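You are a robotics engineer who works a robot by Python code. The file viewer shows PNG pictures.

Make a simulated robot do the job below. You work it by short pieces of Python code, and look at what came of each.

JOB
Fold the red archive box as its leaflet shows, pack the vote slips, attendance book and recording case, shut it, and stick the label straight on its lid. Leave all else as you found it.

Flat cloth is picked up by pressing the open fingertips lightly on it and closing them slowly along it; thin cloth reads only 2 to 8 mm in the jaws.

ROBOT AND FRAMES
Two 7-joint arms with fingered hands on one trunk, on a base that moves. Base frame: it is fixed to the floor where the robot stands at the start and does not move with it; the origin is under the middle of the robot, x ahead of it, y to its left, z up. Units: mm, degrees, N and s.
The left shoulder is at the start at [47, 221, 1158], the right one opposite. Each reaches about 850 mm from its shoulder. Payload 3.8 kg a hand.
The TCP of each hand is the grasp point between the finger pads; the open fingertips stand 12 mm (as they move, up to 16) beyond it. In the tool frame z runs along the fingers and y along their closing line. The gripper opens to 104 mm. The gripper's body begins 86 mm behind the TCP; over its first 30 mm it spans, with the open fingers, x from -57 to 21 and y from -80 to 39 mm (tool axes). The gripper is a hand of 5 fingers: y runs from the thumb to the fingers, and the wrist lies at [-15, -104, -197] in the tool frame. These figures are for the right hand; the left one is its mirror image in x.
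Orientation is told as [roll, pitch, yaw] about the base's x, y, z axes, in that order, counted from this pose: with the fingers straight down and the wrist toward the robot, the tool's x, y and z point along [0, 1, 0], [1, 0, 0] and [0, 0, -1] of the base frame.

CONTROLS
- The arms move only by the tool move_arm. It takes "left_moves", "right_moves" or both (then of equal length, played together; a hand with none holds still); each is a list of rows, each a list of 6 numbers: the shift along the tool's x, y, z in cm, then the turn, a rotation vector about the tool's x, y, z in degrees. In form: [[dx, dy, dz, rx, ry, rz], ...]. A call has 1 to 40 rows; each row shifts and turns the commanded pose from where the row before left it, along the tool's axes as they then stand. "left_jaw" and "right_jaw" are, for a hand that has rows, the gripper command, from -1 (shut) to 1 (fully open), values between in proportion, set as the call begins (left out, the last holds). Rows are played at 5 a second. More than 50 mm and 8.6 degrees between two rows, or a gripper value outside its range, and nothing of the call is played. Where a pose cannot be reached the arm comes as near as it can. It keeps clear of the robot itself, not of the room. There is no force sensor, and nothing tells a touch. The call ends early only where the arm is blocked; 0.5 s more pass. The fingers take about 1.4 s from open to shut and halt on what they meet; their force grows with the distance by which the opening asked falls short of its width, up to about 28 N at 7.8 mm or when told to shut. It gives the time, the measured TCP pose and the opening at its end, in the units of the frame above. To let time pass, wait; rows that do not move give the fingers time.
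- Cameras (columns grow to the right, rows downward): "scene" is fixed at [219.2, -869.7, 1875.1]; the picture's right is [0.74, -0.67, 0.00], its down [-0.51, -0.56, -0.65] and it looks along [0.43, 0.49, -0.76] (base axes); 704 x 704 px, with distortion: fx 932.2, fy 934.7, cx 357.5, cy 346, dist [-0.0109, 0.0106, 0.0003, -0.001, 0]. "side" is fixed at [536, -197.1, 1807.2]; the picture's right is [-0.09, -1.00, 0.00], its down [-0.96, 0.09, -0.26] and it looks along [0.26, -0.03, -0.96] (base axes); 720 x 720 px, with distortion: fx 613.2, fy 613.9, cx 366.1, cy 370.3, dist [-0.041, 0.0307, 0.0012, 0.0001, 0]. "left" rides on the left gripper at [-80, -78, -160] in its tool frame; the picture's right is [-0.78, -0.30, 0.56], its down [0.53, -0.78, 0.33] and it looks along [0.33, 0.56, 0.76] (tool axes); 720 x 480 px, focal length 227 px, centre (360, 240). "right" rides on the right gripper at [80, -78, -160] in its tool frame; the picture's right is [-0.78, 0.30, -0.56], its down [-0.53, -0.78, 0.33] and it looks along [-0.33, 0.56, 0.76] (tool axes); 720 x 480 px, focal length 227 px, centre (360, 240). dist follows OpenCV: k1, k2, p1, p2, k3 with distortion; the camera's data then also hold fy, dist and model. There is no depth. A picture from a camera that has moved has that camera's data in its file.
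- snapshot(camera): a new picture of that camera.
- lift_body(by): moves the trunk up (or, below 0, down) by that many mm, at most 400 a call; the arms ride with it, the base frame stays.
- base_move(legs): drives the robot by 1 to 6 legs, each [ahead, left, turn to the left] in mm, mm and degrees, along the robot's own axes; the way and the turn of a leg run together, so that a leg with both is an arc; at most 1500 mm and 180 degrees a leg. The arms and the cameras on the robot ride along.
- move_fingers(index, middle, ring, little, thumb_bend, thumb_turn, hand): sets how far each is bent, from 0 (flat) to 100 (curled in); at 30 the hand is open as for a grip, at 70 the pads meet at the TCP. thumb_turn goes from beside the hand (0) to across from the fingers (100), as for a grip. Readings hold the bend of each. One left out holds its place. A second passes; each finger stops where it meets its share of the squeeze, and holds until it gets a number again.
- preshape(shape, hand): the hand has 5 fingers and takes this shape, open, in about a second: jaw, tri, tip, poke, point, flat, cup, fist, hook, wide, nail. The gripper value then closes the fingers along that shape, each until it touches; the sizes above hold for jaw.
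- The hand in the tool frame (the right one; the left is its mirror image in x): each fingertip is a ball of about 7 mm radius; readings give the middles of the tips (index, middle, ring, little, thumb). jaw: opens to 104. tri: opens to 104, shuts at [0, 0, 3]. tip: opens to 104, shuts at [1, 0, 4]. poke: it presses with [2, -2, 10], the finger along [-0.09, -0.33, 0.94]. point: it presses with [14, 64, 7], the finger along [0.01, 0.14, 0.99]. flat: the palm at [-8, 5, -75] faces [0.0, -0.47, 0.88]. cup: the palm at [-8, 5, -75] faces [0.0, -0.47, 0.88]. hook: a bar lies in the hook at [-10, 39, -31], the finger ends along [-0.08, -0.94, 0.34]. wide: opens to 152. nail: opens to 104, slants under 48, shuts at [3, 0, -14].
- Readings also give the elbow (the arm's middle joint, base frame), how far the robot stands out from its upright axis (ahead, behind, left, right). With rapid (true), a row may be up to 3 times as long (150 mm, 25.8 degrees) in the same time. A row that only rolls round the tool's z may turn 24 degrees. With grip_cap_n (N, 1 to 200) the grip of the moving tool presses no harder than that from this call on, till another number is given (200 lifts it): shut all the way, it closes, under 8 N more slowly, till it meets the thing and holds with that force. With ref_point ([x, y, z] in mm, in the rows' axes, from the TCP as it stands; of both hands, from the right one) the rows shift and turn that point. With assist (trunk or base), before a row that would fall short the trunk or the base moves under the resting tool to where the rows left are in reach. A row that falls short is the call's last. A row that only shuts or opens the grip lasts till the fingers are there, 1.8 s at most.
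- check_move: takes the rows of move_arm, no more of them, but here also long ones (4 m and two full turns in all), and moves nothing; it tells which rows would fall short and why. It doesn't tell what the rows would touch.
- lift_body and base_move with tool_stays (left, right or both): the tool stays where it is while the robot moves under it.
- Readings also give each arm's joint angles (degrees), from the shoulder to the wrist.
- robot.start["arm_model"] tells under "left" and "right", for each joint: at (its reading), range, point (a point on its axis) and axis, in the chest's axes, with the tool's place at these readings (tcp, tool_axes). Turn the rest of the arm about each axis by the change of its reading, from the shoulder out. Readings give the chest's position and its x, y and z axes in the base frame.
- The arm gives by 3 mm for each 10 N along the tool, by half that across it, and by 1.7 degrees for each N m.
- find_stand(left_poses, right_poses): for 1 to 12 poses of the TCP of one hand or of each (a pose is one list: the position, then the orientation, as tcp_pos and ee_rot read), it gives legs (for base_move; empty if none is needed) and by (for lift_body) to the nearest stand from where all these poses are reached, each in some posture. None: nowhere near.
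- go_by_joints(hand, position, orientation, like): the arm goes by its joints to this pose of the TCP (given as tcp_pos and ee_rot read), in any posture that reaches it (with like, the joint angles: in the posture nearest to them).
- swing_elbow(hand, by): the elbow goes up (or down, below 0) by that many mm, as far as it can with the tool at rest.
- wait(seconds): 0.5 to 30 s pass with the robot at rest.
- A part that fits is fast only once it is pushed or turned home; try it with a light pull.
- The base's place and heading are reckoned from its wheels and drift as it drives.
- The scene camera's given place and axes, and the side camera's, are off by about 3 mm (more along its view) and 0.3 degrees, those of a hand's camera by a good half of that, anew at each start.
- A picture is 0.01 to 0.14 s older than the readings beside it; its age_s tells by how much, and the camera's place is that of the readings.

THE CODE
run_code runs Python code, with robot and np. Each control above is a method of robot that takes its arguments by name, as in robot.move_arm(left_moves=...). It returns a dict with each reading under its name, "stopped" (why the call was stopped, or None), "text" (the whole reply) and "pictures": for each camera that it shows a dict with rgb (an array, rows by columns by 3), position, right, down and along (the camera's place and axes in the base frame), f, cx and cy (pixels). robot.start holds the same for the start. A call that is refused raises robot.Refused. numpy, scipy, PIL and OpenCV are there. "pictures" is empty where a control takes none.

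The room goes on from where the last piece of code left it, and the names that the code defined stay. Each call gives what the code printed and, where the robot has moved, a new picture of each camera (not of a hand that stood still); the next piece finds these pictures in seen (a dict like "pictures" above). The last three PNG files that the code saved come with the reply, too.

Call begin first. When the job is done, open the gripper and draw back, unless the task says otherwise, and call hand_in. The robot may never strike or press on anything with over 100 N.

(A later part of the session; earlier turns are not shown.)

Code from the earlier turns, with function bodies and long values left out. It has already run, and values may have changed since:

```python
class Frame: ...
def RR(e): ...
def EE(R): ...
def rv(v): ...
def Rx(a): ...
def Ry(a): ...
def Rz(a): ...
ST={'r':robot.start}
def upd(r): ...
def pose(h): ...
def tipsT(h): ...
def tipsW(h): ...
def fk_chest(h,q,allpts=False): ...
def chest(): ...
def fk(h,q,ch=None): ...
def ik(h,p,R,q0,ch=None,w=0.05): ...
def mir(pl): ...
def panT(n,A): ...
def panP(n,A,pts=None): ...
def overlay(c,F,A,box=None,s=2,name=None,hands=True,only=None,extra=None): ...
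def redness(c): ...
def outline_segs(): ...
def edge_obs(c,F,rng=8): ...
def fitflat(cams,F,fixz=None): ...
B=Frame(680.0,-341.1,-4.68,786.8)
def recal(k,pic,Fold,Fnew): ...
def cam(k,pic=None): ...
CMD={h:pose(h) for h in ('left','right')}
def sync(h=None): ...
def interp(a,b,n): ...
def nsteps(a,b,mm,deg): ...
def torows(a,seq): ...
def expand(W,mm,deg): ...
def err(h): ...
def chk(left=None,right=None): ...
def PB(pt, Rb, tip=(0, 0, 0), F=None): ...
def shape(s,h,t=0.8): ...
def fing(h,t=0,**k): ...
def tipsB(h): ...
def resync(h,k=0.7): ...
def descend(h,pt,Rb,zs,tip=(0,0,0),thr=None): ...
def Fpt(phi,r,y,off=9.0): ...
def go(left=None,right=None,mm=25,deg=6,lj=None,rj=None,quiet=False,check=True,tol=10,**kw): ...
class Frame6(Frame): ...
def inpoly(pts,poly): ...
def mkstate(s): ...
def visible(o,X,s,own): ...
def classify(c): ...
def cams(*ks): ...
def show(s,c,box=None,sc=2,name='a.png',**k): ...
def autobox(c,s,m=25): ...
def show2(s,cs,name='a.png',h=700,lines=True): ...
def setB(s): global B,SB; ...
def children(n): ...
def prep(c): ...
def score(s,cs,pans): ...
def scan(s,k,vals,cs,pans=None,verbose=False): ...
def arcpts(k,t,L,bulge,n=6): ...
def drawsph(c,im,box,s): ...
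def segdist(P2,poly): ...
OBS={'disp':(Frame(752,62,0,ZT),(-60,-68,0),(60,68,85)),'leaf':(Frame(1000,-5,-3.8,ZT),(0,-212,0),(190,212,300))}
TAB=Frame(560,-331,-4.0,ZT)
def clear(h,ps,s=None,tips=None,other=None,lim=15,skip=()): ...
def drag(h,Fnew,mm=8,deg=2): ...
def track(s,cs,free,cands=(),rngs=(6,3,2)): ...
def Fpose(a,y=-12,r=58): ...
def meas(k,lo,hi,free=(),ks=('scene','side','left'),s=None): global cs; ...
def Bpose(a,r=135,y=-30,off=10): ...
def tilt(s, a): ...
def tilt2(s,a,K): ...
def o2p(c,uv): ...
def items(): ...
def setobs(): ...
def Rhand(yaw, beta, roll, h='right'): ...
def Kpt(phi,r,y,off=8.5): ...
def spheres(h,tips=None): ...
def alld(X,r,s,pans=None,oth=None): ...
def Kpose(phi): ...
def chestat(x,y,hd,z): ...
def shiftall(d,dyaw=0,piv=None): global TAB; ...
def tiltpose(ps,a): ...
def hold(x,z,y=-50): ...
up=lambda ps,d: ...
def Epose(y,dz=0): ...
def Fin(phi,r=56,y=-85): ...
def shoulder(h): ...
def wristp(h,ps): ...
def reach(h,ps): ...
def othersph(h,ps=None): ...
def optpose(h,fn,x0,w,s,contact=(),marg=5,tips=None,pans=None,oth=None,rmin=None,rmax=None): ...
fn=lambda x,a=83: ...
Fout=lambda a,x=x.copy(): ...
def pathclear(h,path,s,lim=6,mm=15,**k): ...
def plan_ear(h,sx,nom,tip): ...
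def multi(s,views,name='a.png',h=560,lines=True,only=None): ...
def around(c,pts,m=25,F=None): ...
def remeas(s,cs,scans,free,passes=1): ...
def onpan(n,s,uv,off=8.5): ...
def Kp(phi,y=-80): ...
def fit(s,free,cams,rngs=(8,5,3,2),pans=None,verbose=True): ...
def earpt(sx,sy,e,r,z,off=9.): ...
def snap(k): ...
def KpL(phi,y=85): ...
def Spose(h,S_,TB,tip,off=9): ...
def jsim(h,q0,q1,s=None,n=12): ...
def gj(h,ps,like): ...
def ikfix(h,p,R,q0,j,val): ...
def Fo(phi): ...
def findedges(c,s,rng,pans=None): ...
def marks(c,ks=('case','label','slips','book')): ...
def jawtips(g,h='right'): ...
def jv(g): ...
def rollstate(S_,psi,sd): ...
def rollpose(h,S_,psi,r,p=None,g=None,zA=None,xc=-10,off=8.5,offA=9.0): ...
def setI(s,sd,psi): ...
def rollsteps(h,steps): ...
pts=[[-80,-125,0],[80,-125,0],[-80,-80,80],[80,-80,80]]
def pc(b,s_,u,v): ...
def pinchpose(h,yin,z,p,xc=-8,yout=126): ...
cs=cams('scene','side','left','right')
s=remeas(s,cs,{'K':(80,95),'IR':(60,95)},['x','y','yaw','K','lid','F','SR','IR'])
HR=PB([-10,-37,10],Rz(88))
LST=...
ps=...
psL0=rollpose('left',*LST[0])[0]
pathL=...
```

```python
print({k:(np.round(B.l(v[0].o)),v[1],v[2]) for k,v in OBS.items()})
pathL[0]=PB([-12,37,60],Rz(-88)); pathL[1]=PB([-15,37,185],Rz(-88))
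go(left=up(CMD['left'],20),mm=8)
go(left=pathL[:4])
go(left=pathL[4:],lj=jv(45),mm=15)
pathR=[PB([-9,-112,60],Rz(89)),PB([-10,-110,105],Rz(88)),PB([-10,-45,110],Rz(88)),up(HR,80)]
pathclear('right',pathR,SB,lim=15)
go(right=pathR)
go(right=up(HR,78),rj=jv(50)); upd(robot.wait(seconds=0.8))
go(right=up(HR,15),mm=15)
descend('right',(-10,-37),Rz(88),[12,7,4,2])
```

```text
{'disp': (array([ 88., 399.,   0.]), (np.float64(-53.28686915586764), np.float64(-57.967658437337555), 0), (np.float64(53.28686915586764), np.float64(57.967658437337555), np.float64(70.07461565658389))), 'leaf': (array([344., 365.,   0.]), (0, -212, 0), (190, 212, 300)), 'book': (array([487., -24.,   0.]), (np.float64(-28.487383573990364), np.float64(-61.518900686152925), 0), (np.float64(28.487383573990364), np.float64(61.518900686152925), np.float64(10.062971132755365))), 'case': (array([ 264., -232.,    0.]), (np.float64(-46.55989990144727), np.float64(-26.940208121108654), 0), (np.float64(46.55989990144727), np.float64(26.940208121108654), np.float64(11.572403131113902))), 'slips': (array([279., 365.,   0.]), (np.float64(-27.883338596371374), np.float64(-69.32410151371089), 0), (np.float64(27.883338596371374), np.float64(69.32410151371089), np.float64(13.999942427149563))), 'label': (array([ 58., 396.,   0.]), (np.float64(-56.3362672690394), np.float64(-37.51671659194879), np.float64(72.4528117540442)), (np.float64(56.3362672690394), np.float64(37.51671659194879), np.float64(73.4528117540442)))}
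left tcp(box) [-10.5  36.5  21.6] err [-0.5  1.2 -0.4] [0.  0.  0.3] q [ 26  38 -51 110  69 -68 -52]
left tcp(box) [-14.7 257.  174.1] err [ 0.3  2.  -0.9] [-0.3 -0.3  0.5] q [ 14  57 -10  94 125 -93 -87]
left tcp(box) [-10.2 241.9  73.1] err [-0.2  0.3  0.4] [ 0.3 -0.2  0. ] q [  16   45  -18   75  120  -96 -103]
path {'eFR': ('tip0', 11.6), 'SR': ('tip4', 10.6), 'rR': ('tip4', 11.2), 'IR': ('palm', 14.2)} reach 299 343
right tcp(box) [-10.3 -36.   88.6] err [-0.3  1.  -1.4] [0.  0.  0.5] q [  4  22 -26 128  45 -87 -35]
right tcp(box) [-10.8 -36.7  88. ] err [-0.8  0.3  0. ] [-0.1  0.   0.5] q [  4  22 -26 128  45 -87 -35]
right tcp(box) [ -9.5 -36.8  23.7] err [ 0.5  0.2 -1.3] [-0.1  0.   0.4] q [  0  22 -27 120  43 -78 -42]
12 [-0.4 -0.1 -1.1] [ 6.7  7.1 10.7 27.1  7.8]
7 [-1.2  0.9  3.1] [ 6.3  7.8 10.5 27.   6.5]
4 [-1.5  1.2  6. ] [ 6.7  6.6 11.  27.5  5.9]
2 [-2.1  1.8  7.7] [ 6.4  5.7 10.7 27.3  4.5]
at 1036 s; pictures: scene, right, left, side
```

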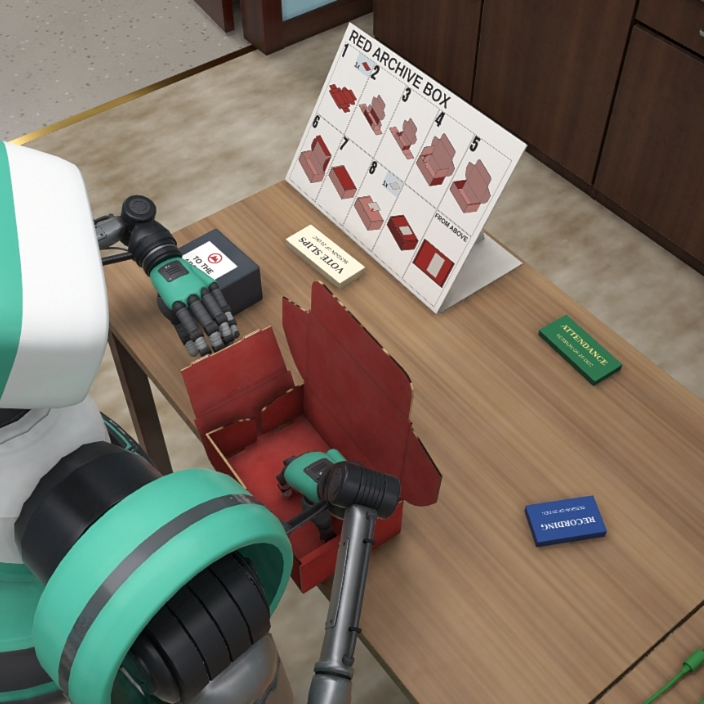

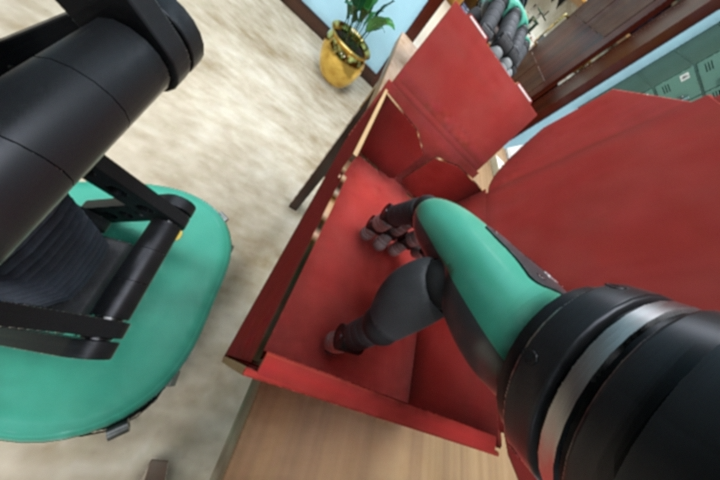

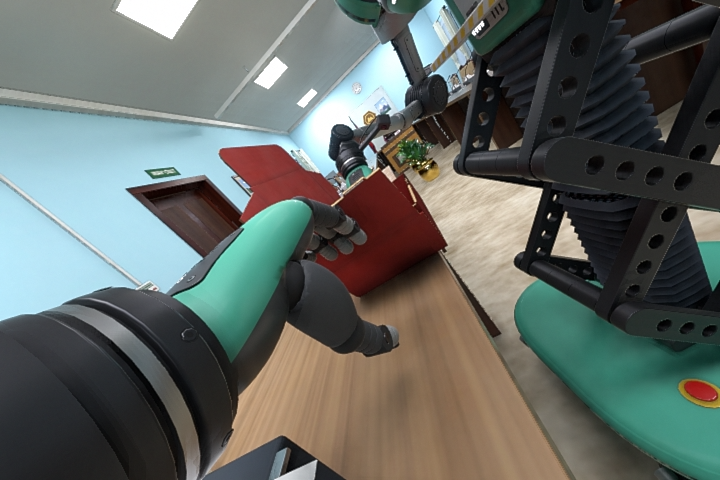

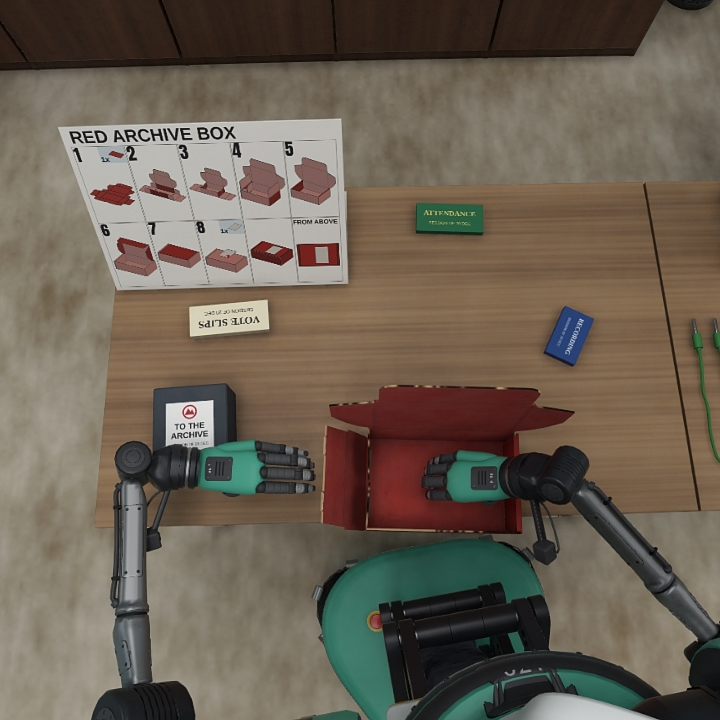

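```python
cs=cams('scene','side','right')
s=remeas(SB,cs,{'SL':(55,80)},['x','y','yaw','K','lid','F','SL','eFL','eKL']); setB(s)
P=[rollpose('left',*st)[0] for st in LST[1:4]]
go(left=P,mm=10)
P=[rollpose('left',*st)[0] for st in LST[4:7]]
go(left=P,mm=6)
cs=cams('scene','side','left','right')
s=dict(s,SL=90,rL=33,IL=22)
s=remeas(s,cs,{'IL':(-10,80),'SL':(80,100)},['x','y','yaw','K','SL','rL','IL'])
show2(s,cs[:2])
```

```text
{'x': 615.7, 'y': -326.6, 'yaw': -6.8, 'K': 86.1, 'lid': -0.9, 'F': 89.8, 'SL': 66.5, 'eFL': 93.3, 'eKL': 91.2} med 0.36 n 561
left tcp(box) [-12.2 173.2 105.3] err [-2.2  3.  -1.4] [-0.2 -0.   0.3] q [ 11  46 -16  94 119 -86 -90]
left tcp(box) [-12.7 118.9  93.2] err [-2.7  1.9  0.7] [-0.3 -0.1  0.2] q [ 11  42 -21  99 114 -80 -88]
{'x': 614.7, 'y': -326.5, 'yaw': -6.8, 'K': 85.8, 'SL': 85.8, 'rL': 51.0, 'IL': 8.2} med 0.45 n 525
at 1041 s; pictures: scene, left, side, a.png
```

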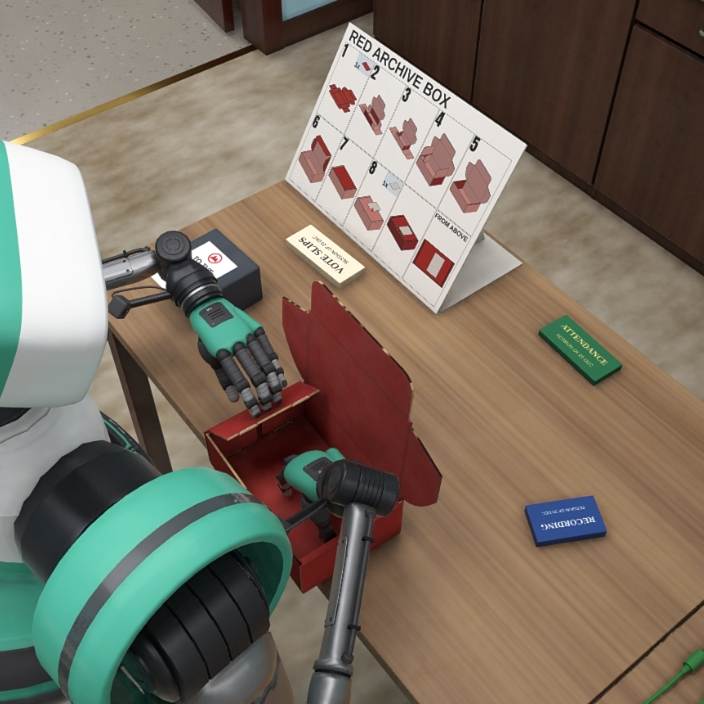

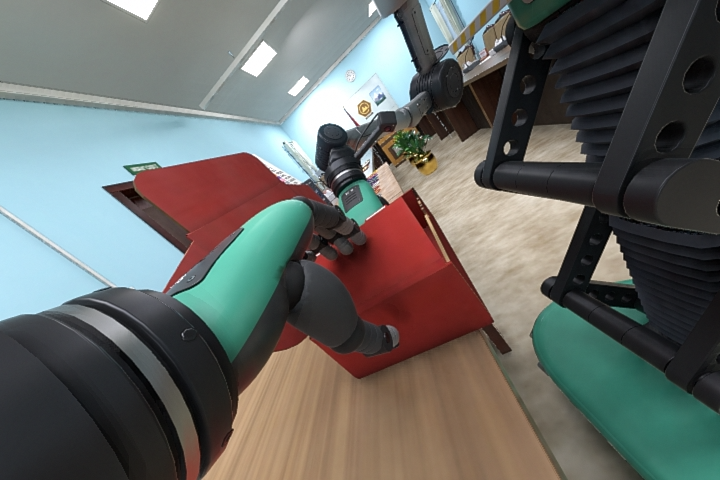

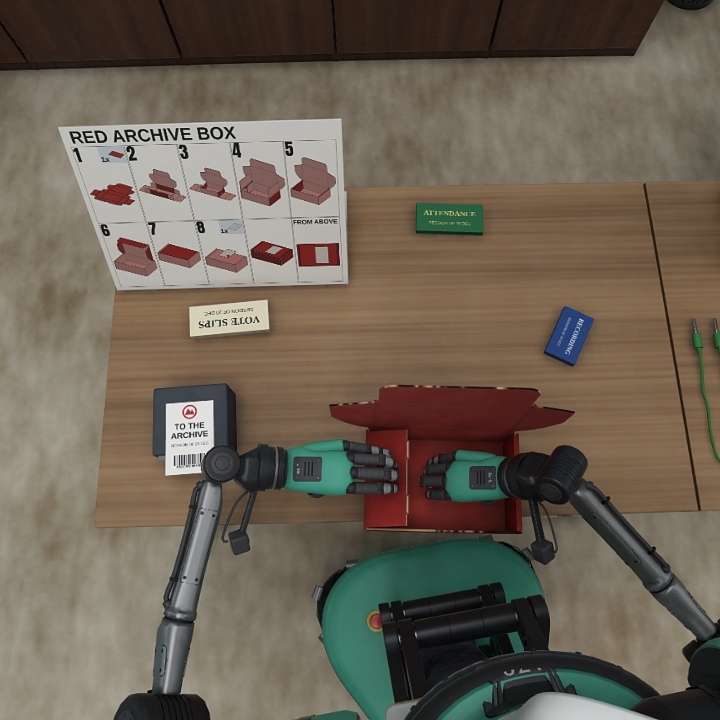

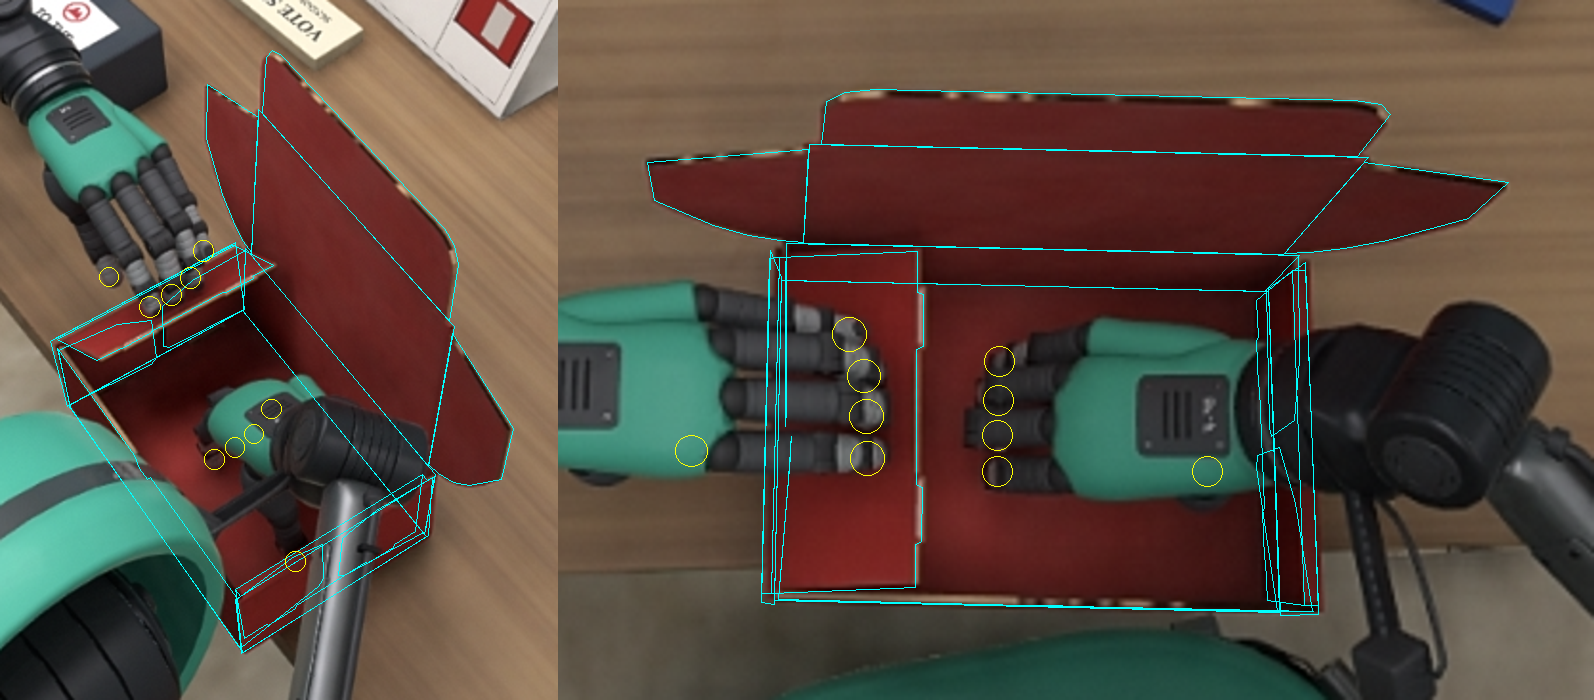

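```python
rollsteps('left',LST[7:10])
cs=cams('scene','side','left','right')
s=dict(s,SL=90,rL=70,IL=32)
s=remeas(s,cs,{'IL':(10,80),'SL':(80,100)},['x','y','yaw','K','F','SL','rL','IL'])
show2(s,cs[:2])
```

```text
75 g 45 p 35 err [-1.8  1.3  0.7] tips [[-17.4, 68.0, 101.0], [-0.7, 66.7, 102.1], [-12.3, 143.4, 49.6]]
90 g 38.3 p 34.4 err [-1.6  2.7 -0.6] tips [[-17.3, 64.1, 86.5], [-0.5, 62.7, 87.7], [-12.2, 129.6, 44.0]]
105 g 35.8 p 26.1 err [-2.3  3.7  2.3] tips [[-18.1, 68.1, 74.5], [-1.3, 64.2, 75.8], [-11.6, 128.0, 45.0]]
{'x': 614.9, 'y': -326.5, 'yaw': -6.7, 'K': 85.9, 'F': 89.8, 'SL': 88.5, 'rL': 87.6, 'IL': 12.8} med 0.47 n 504
at 1045 s; pictures: scene, left, side, a.png
```

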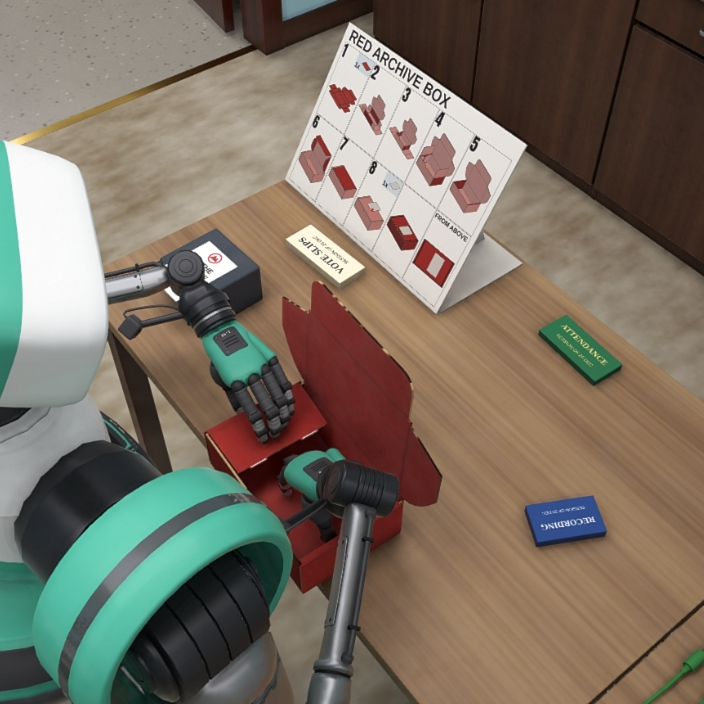

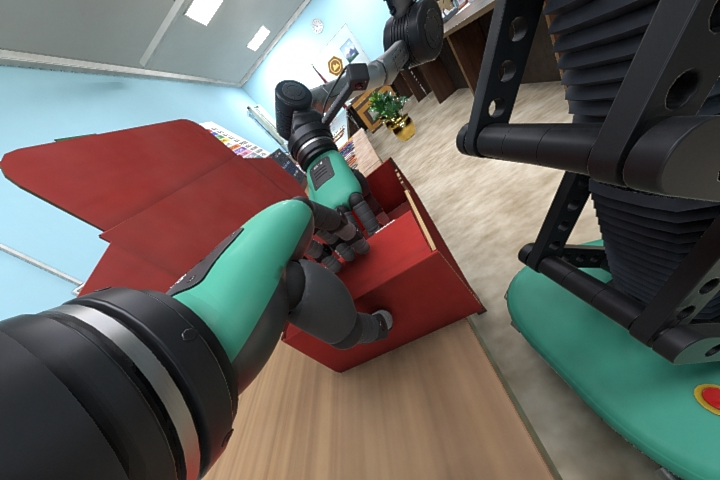

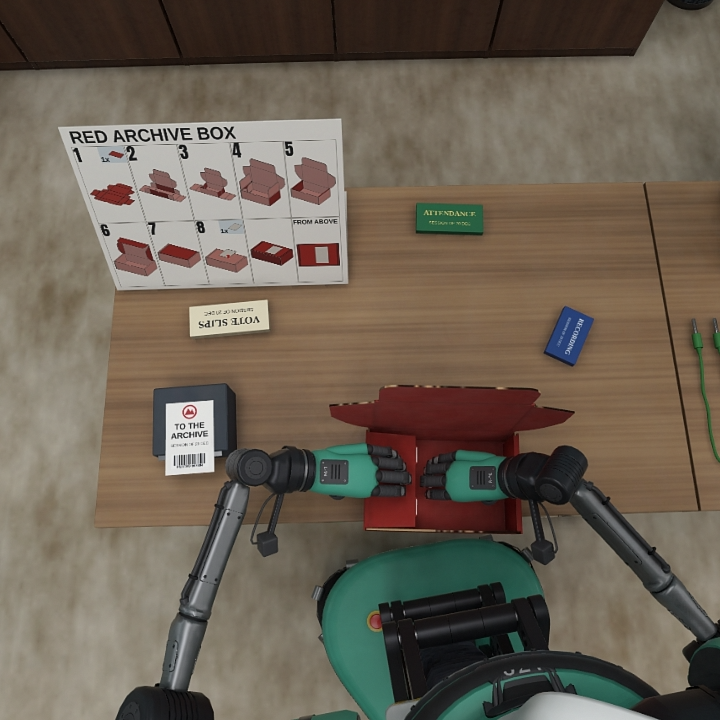

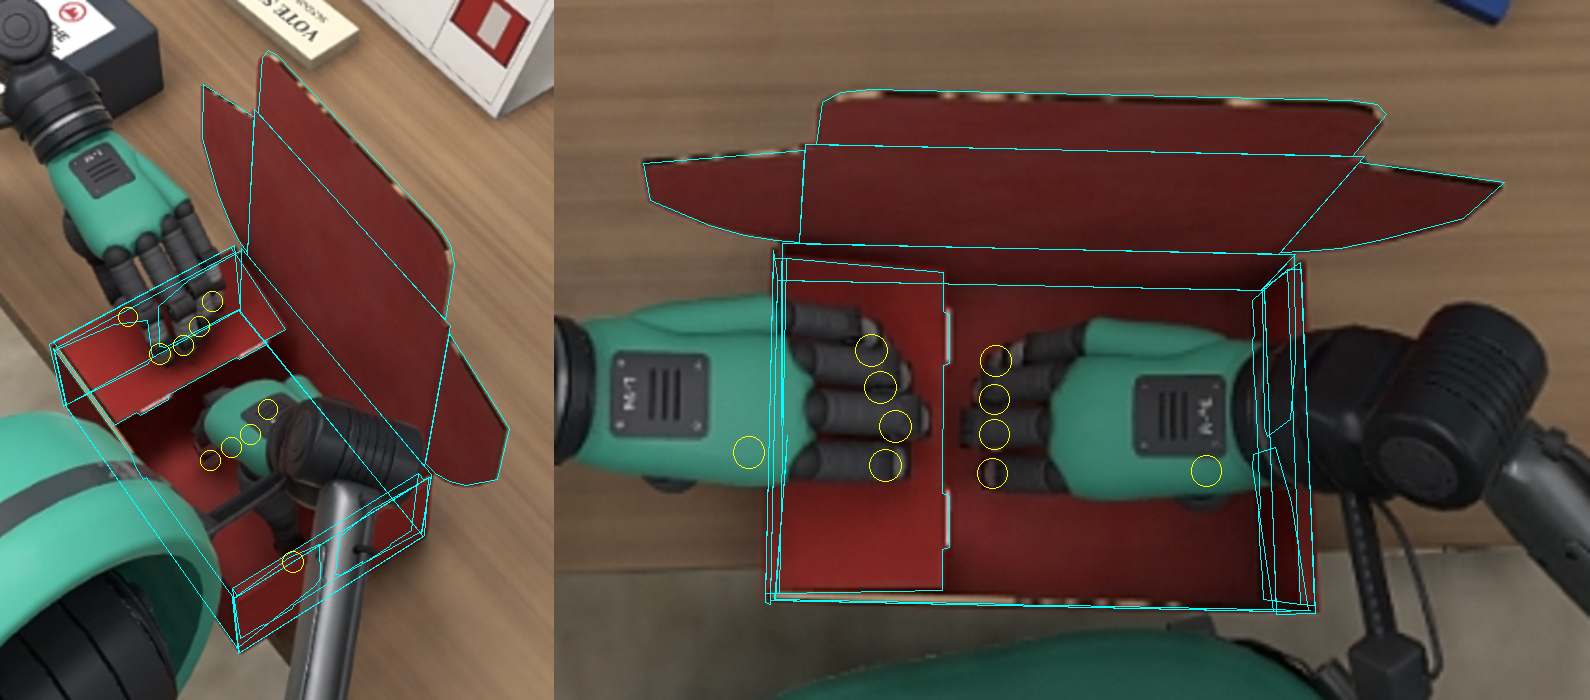

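```python
setB(s)
for st in LST[10:]:
    ps,g,p=rollpose('left',*st); print(st[:2],clear('left',ps,None,tips=jawtips(g,'left'),lim=25))
for yin,z,p in [(80,37,-3),(78,15,-2)]:
    ps,g=pinchpose('left',yin,z,p); c_=clear('left',ps,None,tips=jawtips(g+1,'left'),lim=25); print(yin,c_)
rollsteps('left',LST[10:])
cs=cams('scene','side','left','right')
s=dict(s,SL=90,rL=95,IL=46)
s=remeas(s,cs,{'IL':(20,80),'SL':(80,100)},['x','y','yaw','K','F','SL','rL','IL'])
show2(s,cs[:2])
```

```text
(90, 120) {}
(90, 135) {'hand:f1': ('f1', 23.7)}
(90, 150) {'hand:f1': ('f1', 22.3)}
80 {'hand:f1': ('f1', 15.8)}
78 {'table': ('tip1', 6.6), 'hand:f1': ('f1', 8.8)}
120 g 31.9 p 17.6 err [-0.9  2.7  1.5] tips [[-16.2, 68.8, 60.2], [0.5, 66.7, 62.0], [-10.6, 127.9, 44.1]]
135 g 27.3 p 10.1 err [-1.3  1.7  1.8] tips [[-17.3, 72.4, 51.6], [0.7, 71.3, 52.5], [-11.3, 127.9, 43.1]]
150 g 22.4 p 3.0 err [-1.1  1.7  1.3] tips [[-17.1, 79.0, 42.7], [0.4, 79.0, 44.6], [-11.7, 127.7, 40.9]]
{'x': 615.2, 'y': -326.3, 'yaw': -6.7, 'K': 86.1, 'F': 89.8, 'SL': 88.5, 'rL': 89.8, 'IL': 50.7} med 0.45 n 472
at 1048 s; pictures: scene, left, side, a.png
```

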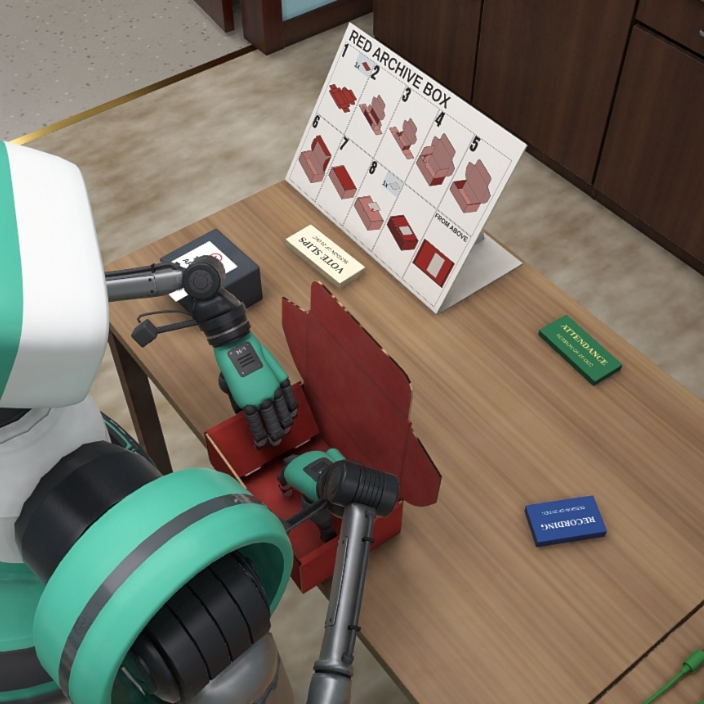

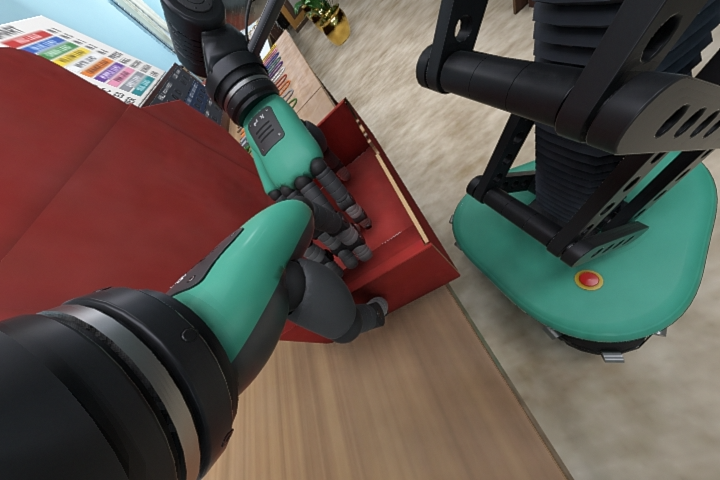

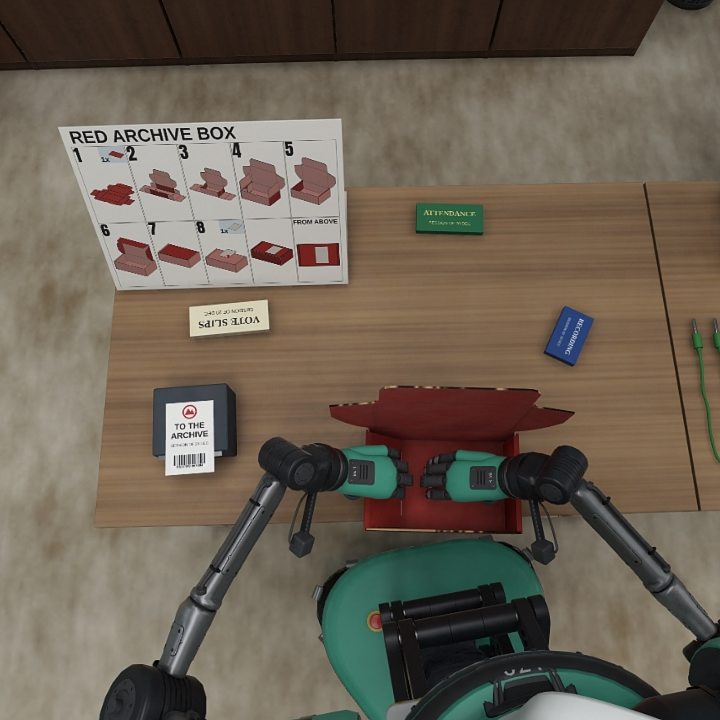

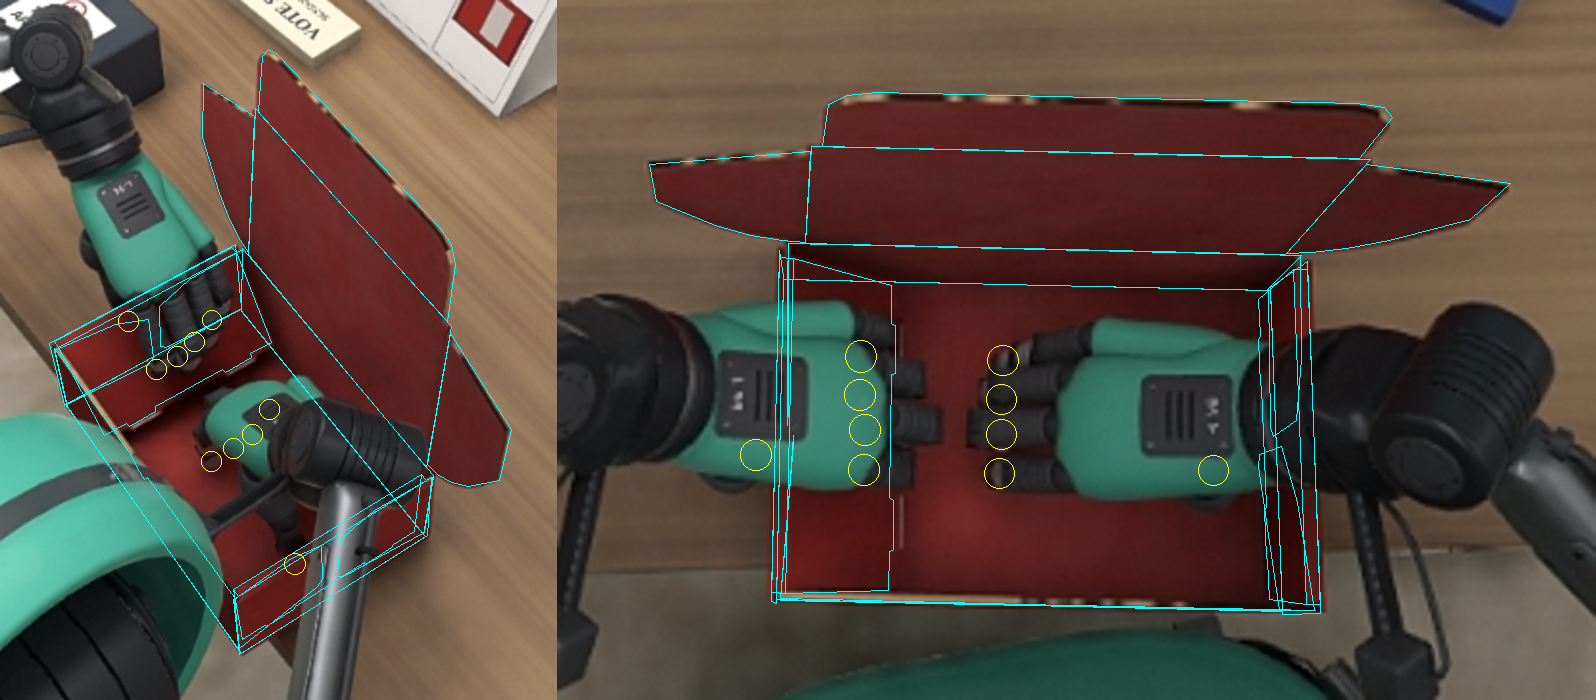

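```python
go(right=PB([-10,-39,18],Rz(88)),mm=6)
go(right=PB([-10,-39,18.5],Rz(88)),rj=jv(30)); upd(robot.wait(seconds=0.6))
descend('right',(-10,-39),Rz(88),[11,6])
setB(s)
ps,g=pinchpose('left',83,37,-3); go(left=ps,lj=jv(g),mm=4,deg=2); print(np.round(tipsB('left'),1).tolist())
ps,g=pinchpose('left',76,15,-2); go(left=ps,lj=jv(g+1),mm=4,deg=2); upd(robot.wait(seconds=0.6)); print(ST['r']['left_finger_gap'],np.round(tipsB('left'),1).tolist())
cs=cams('scene','side','left','right')
ptsL=[[-80,125,0],[80,125,0],[-80,70,80],[80,70,80]]
multi(s,[around(c,ptsL,10) for c in cs],'a.png',h=480,lines=False)
```

```text
right tcp(box) [-11.2 -38.1  16. ] err [-1.2  0.9 -2. ] [-0.  -0.1  0.2] q [ -1  23 -27 120  43 -76 -42]
right tcp(box) [-12.5 -39.   18.2] err [-2.5 -0.  -0.3] [-0.  -0.1  0.2] q [ -1  23 -27 120  43 -76 -42]
11 [-1.5  0.7 -0.1] [ 7.6  7.4 10.6 23.1  8.1]
6 [-1.1  0.7  5.1] [ 7.8  7.7 11.  23.4  7.8]
left tcp(box) [-10.5 107.1  41.3] err [-2.5  2.8  0.8] [-0.1 -0.2 -0.1] q [ 23  43 -40 112  74 -77 -59]
[[-15.2, 88.7, 36.9], [0.0, 88.0, 36.4], [15.8, 89.7, 40.2], [32.1, 88.8, 54.2], [-11.1, 127.3, 39.7]]
left tcp(box) [ -8.6 102.5  18. ] err [-0.6  1.7 -0.5] [ 0.  -0.1  0.1] q [ 21  42 -41 109  73 -75 -62]
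39.1 [[-14.7, 76.7, 12.4], [2.5, 76.8, 13.0], [19.1, 75.2, 17.0], [34.5, 74.4, 29.5], [-9.5, 129.1, 16.6]]
at 1056 s; pictures: scene, right, left, side, a.png
```

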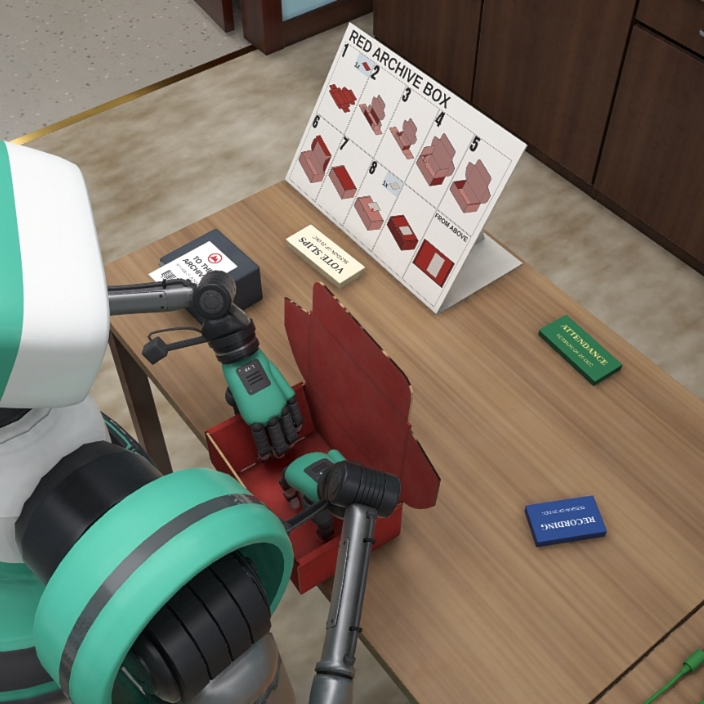

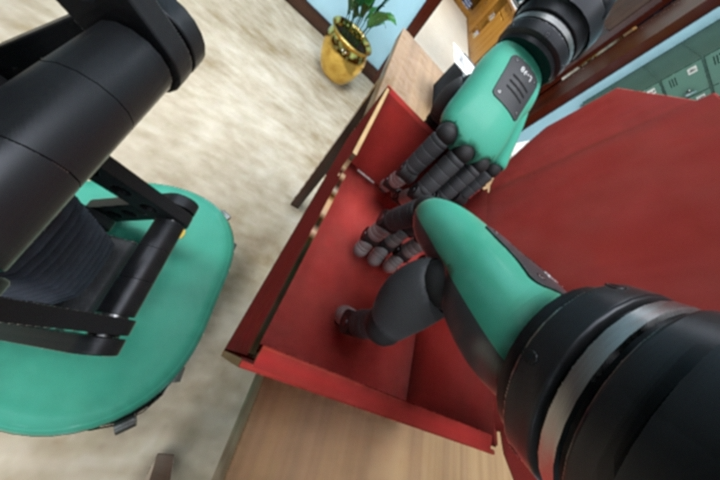

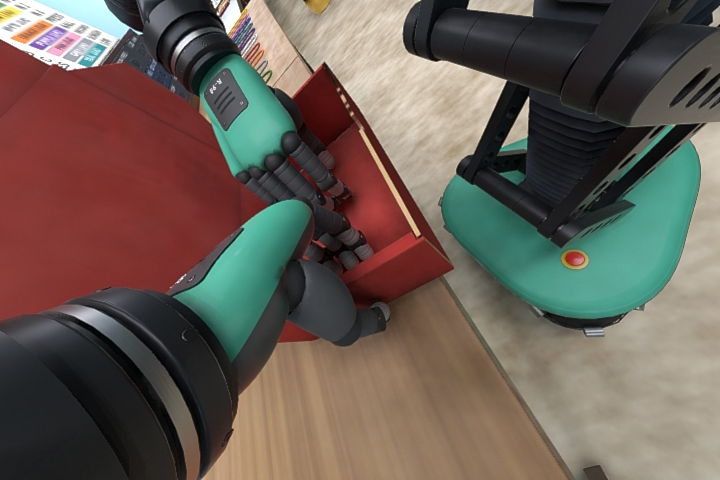

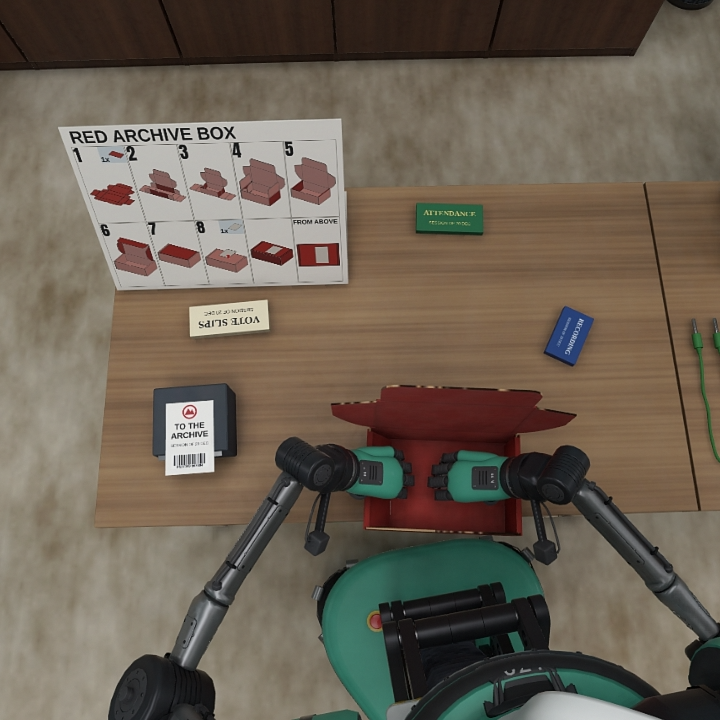

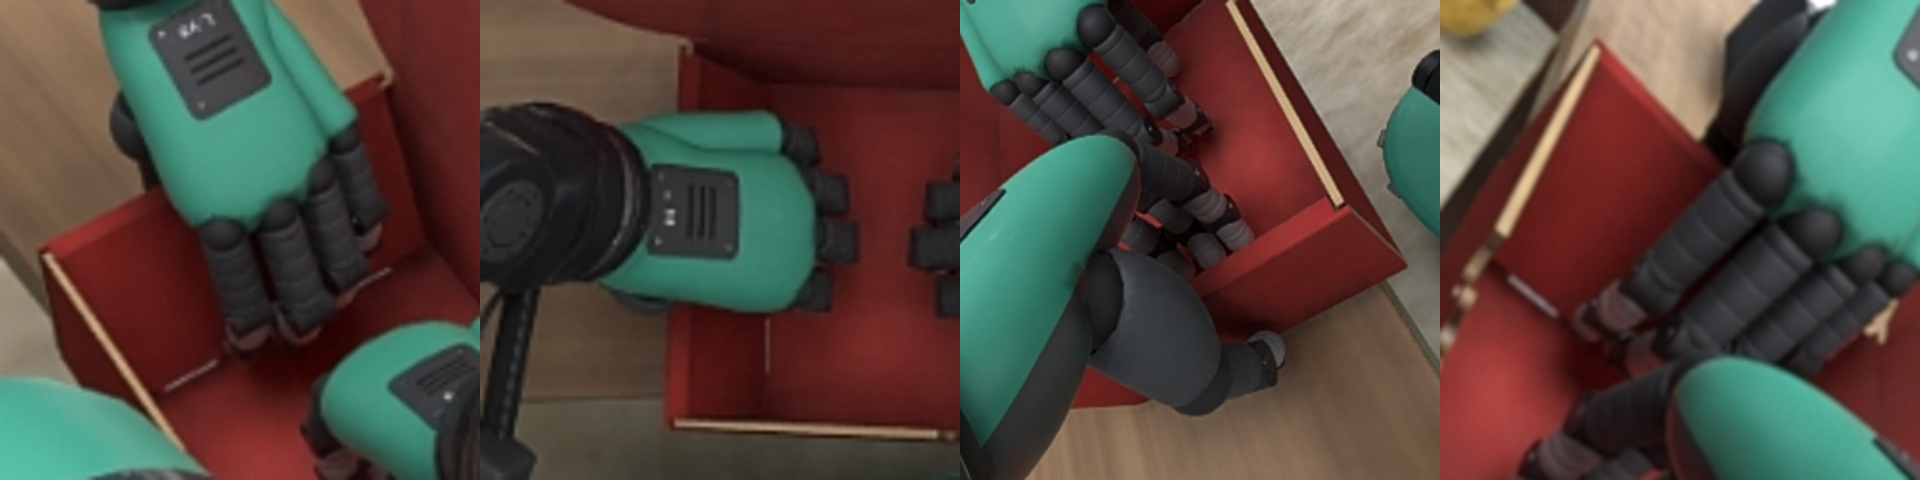

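```python
ps,g=pinchpose('left',92,15,-2)
go(left=ps,lj=-1,mm=2.5,deg=2)
for i in range(5):
    print(ST['r']['left_finger_gap'],err('left')[0],np.round(tipsB('left')[:,1:],1).tolist()); upd(robot.wait(seconds=0.7))
cs=cams('scene','side','left','right')
multi(s,[around(c,ptsL,10) for c in cs],'a.png',h=480,lines=False)
```

```text
left tcp(box) [ -9.1 112.   16.8] err [-1.1  3.2 -1.7] [ 0.  -0.1  0.1] q [ 21  43 -40 108  74 -75 -63]
24.2 [-1.1  3.2 -1.7] [[94.8, 13.8], [93.2, 14.7], [93.6, 17.4], [93.2, 28.3], [124.9, 16.3]]
12.4 [-1.3  3.  -1.5] [[101.1, 14.1], [99.1, 14.8], [98.9, 18.0], [98.7, 29.0], [119.0, 15.7]]
12.5 [-1.   3.  -1.5] [[101.7, 13.2], [99.2, 14.6], [99.1, 17.7], [98.1, 28.2], [118.9, 15.7]]
12.6 [-1.3  2.9 -1.5] [[100.8, 13.1], [99.1, 14.6], [98.6, 18.0], [98.0, 28.3], [118.9, 15.7]]
12.0 [-1.4  2.7 -1.4] [[100.5, 13.2], [98.9, 14.7], [98.4, 18.1], [99.1, 29.0], [118.7, 15.8]]
at 1061 s; pictures: scene, left, side, a.png
```

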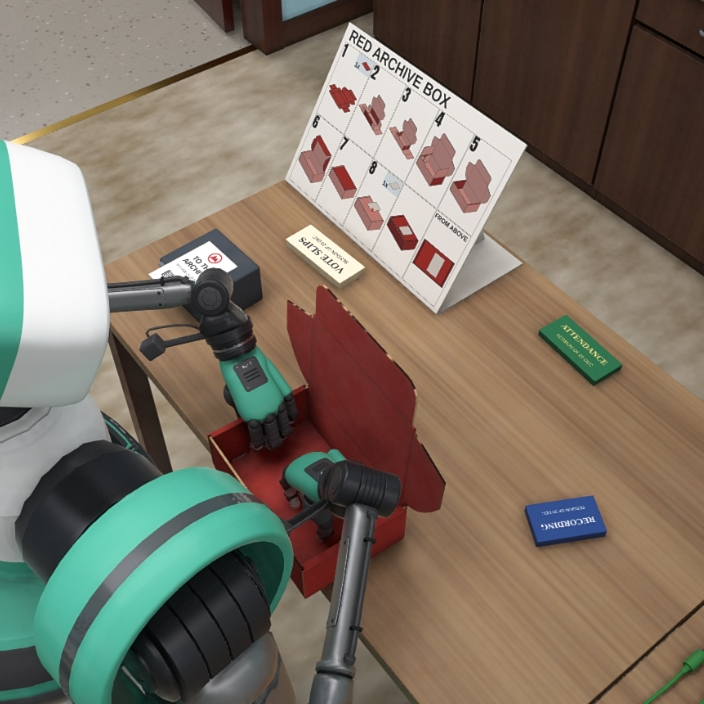

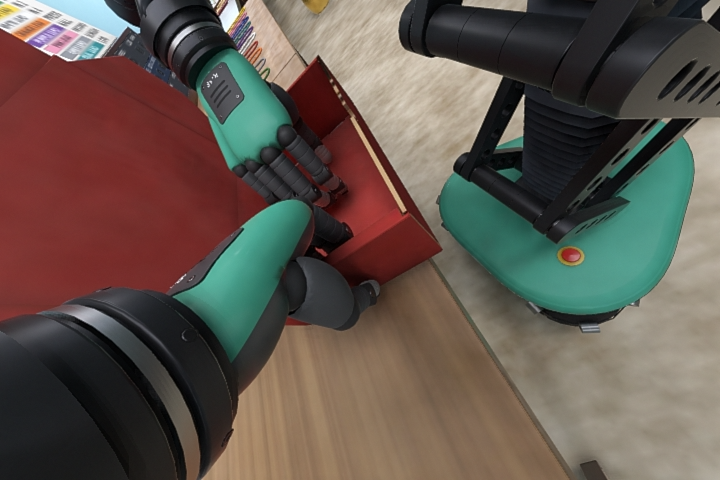

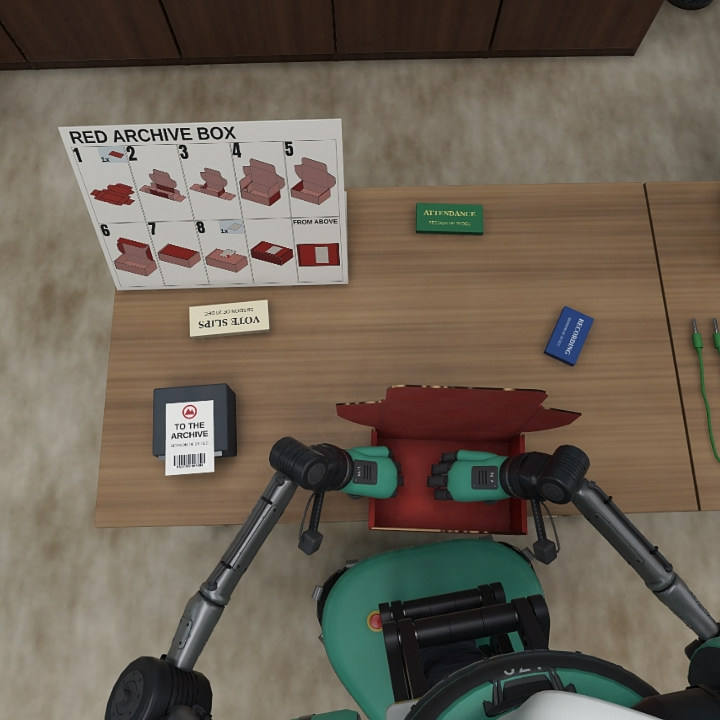

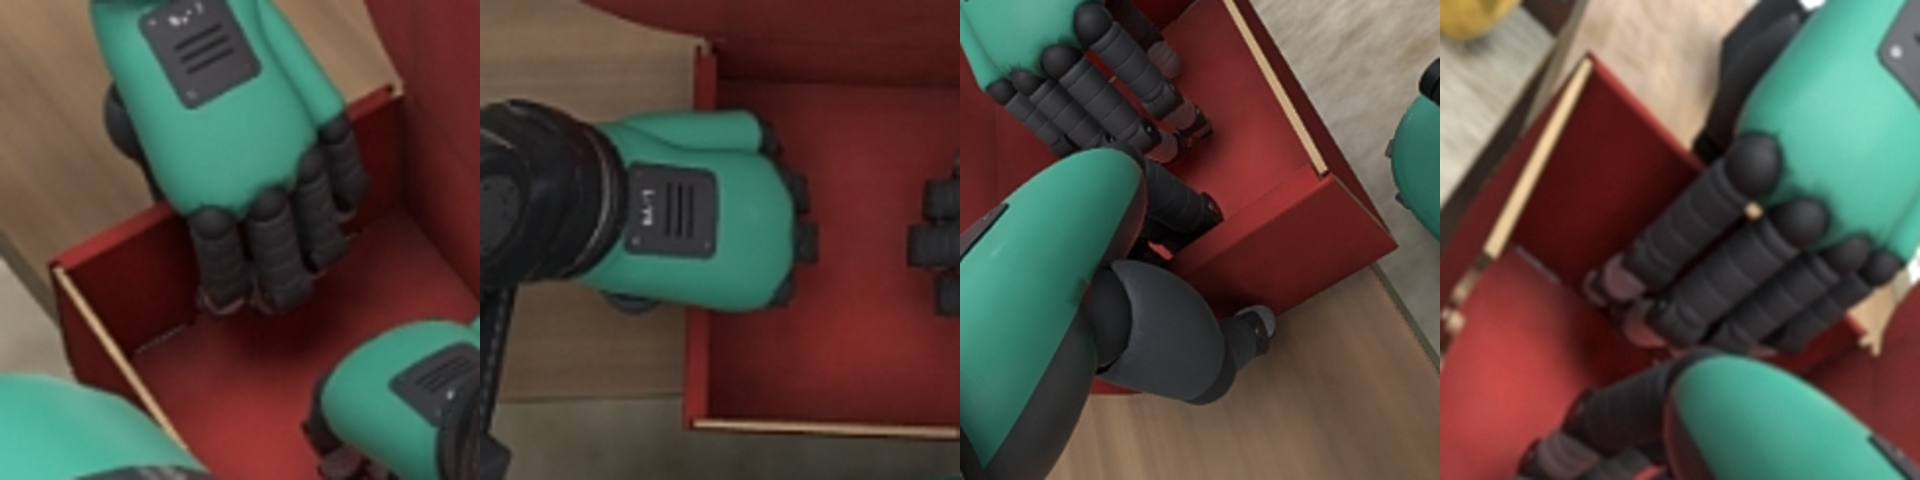

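```python
print(ST['r']['left_finger_gap'], 'table yaw',TAB.yaw, B.l(TAB.o))
go(right=PB([-10,-39,25],Rz(88)),mm=8)
go(right=[PB([-10,-39,105],Rz(88)),PB([-10,-110,135],Rz(88)@Ry(-10)),PB([0,-200,140],Rz(80)@Ry(-15))])
print(ST['r']['left_finger_gap'],err('left'))
sync('left')
p,R=CMD['left']
go(left=(p+B.R@np.array([45,0,0.5]),R),mm=5)
upd(robot.wait(seconds=1))
print(ST['r']['left_finger_gap'],err('left'))
r=upd(robot.move_arm(left_moves=[[0]*6]*3,left_jaw=jv(24))); upd(robot.wait(seconds=1.5))
cs=cams('scene','side','left','right')
d=B.R@np.array([45,-7,0])
s=dict(SB,x=SB['x']+d[0],y=SB['y']+d[1],SL=90,rL=90,IL=90,SR=90,rR=90,IR=90,eFL=90,eKL=90,eFR=90,eKR=90)
s=fit(s,['x','y','yaw'],cs,rngs=(10,6,3))
s=remeas(s,cs,{'K':(80,95)},['x','y','yaw','K','lid','F','SL','SR']); setB(s)
show2(s,cs[:2])
multi(s,[around(c,ptsL,10) for c in cs],'b.png',h=480,lines=False)
```

```text
12.0 table yaw -4.0 [-54.6 -10.8   0. ]
right tcp(box) [-11.4 -40.6  23.9] err [-1.4 -1.6 -1.1] [-0.1 -0.1  0.1] q [ -1  22 -27 121  42 -78 -42]
right tcp(box) [  -2.4 -199.4  140.5] err [-2.4  0.6  0.5] [-0.2 -0.2  0.2] q [-22  26  21 136  80 -85 -55]
10.8 (array([-0.3,  2.3, -0.5]), array([0.1, 0. , 0.1]))
left tcp(box) [ 36.9 112.1  18.4] err [ 0.2  0.9 -0.1] [-0.1  0.1 -0.1] q [ 28  37 -42  98  74 -78 -66]
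10.3 (array([0.2, 0.9, 0.4]), array([ 0. , -0.2,  0.1]))
{'x': 671.9, 'y': -340.5, 'yaw': -1.5} med 0.58 n 932
{'x': 671.8, 'y': -340.3, 'yaw': -1.6, 'K': 85.9, 'lid': -0.7, 'F': 90.1, 'SL': 88.6, 'SR': 89.4} med 0.49 n 842
at 1072 s; pictures: scene, right, left, side, a.png, b.png
```

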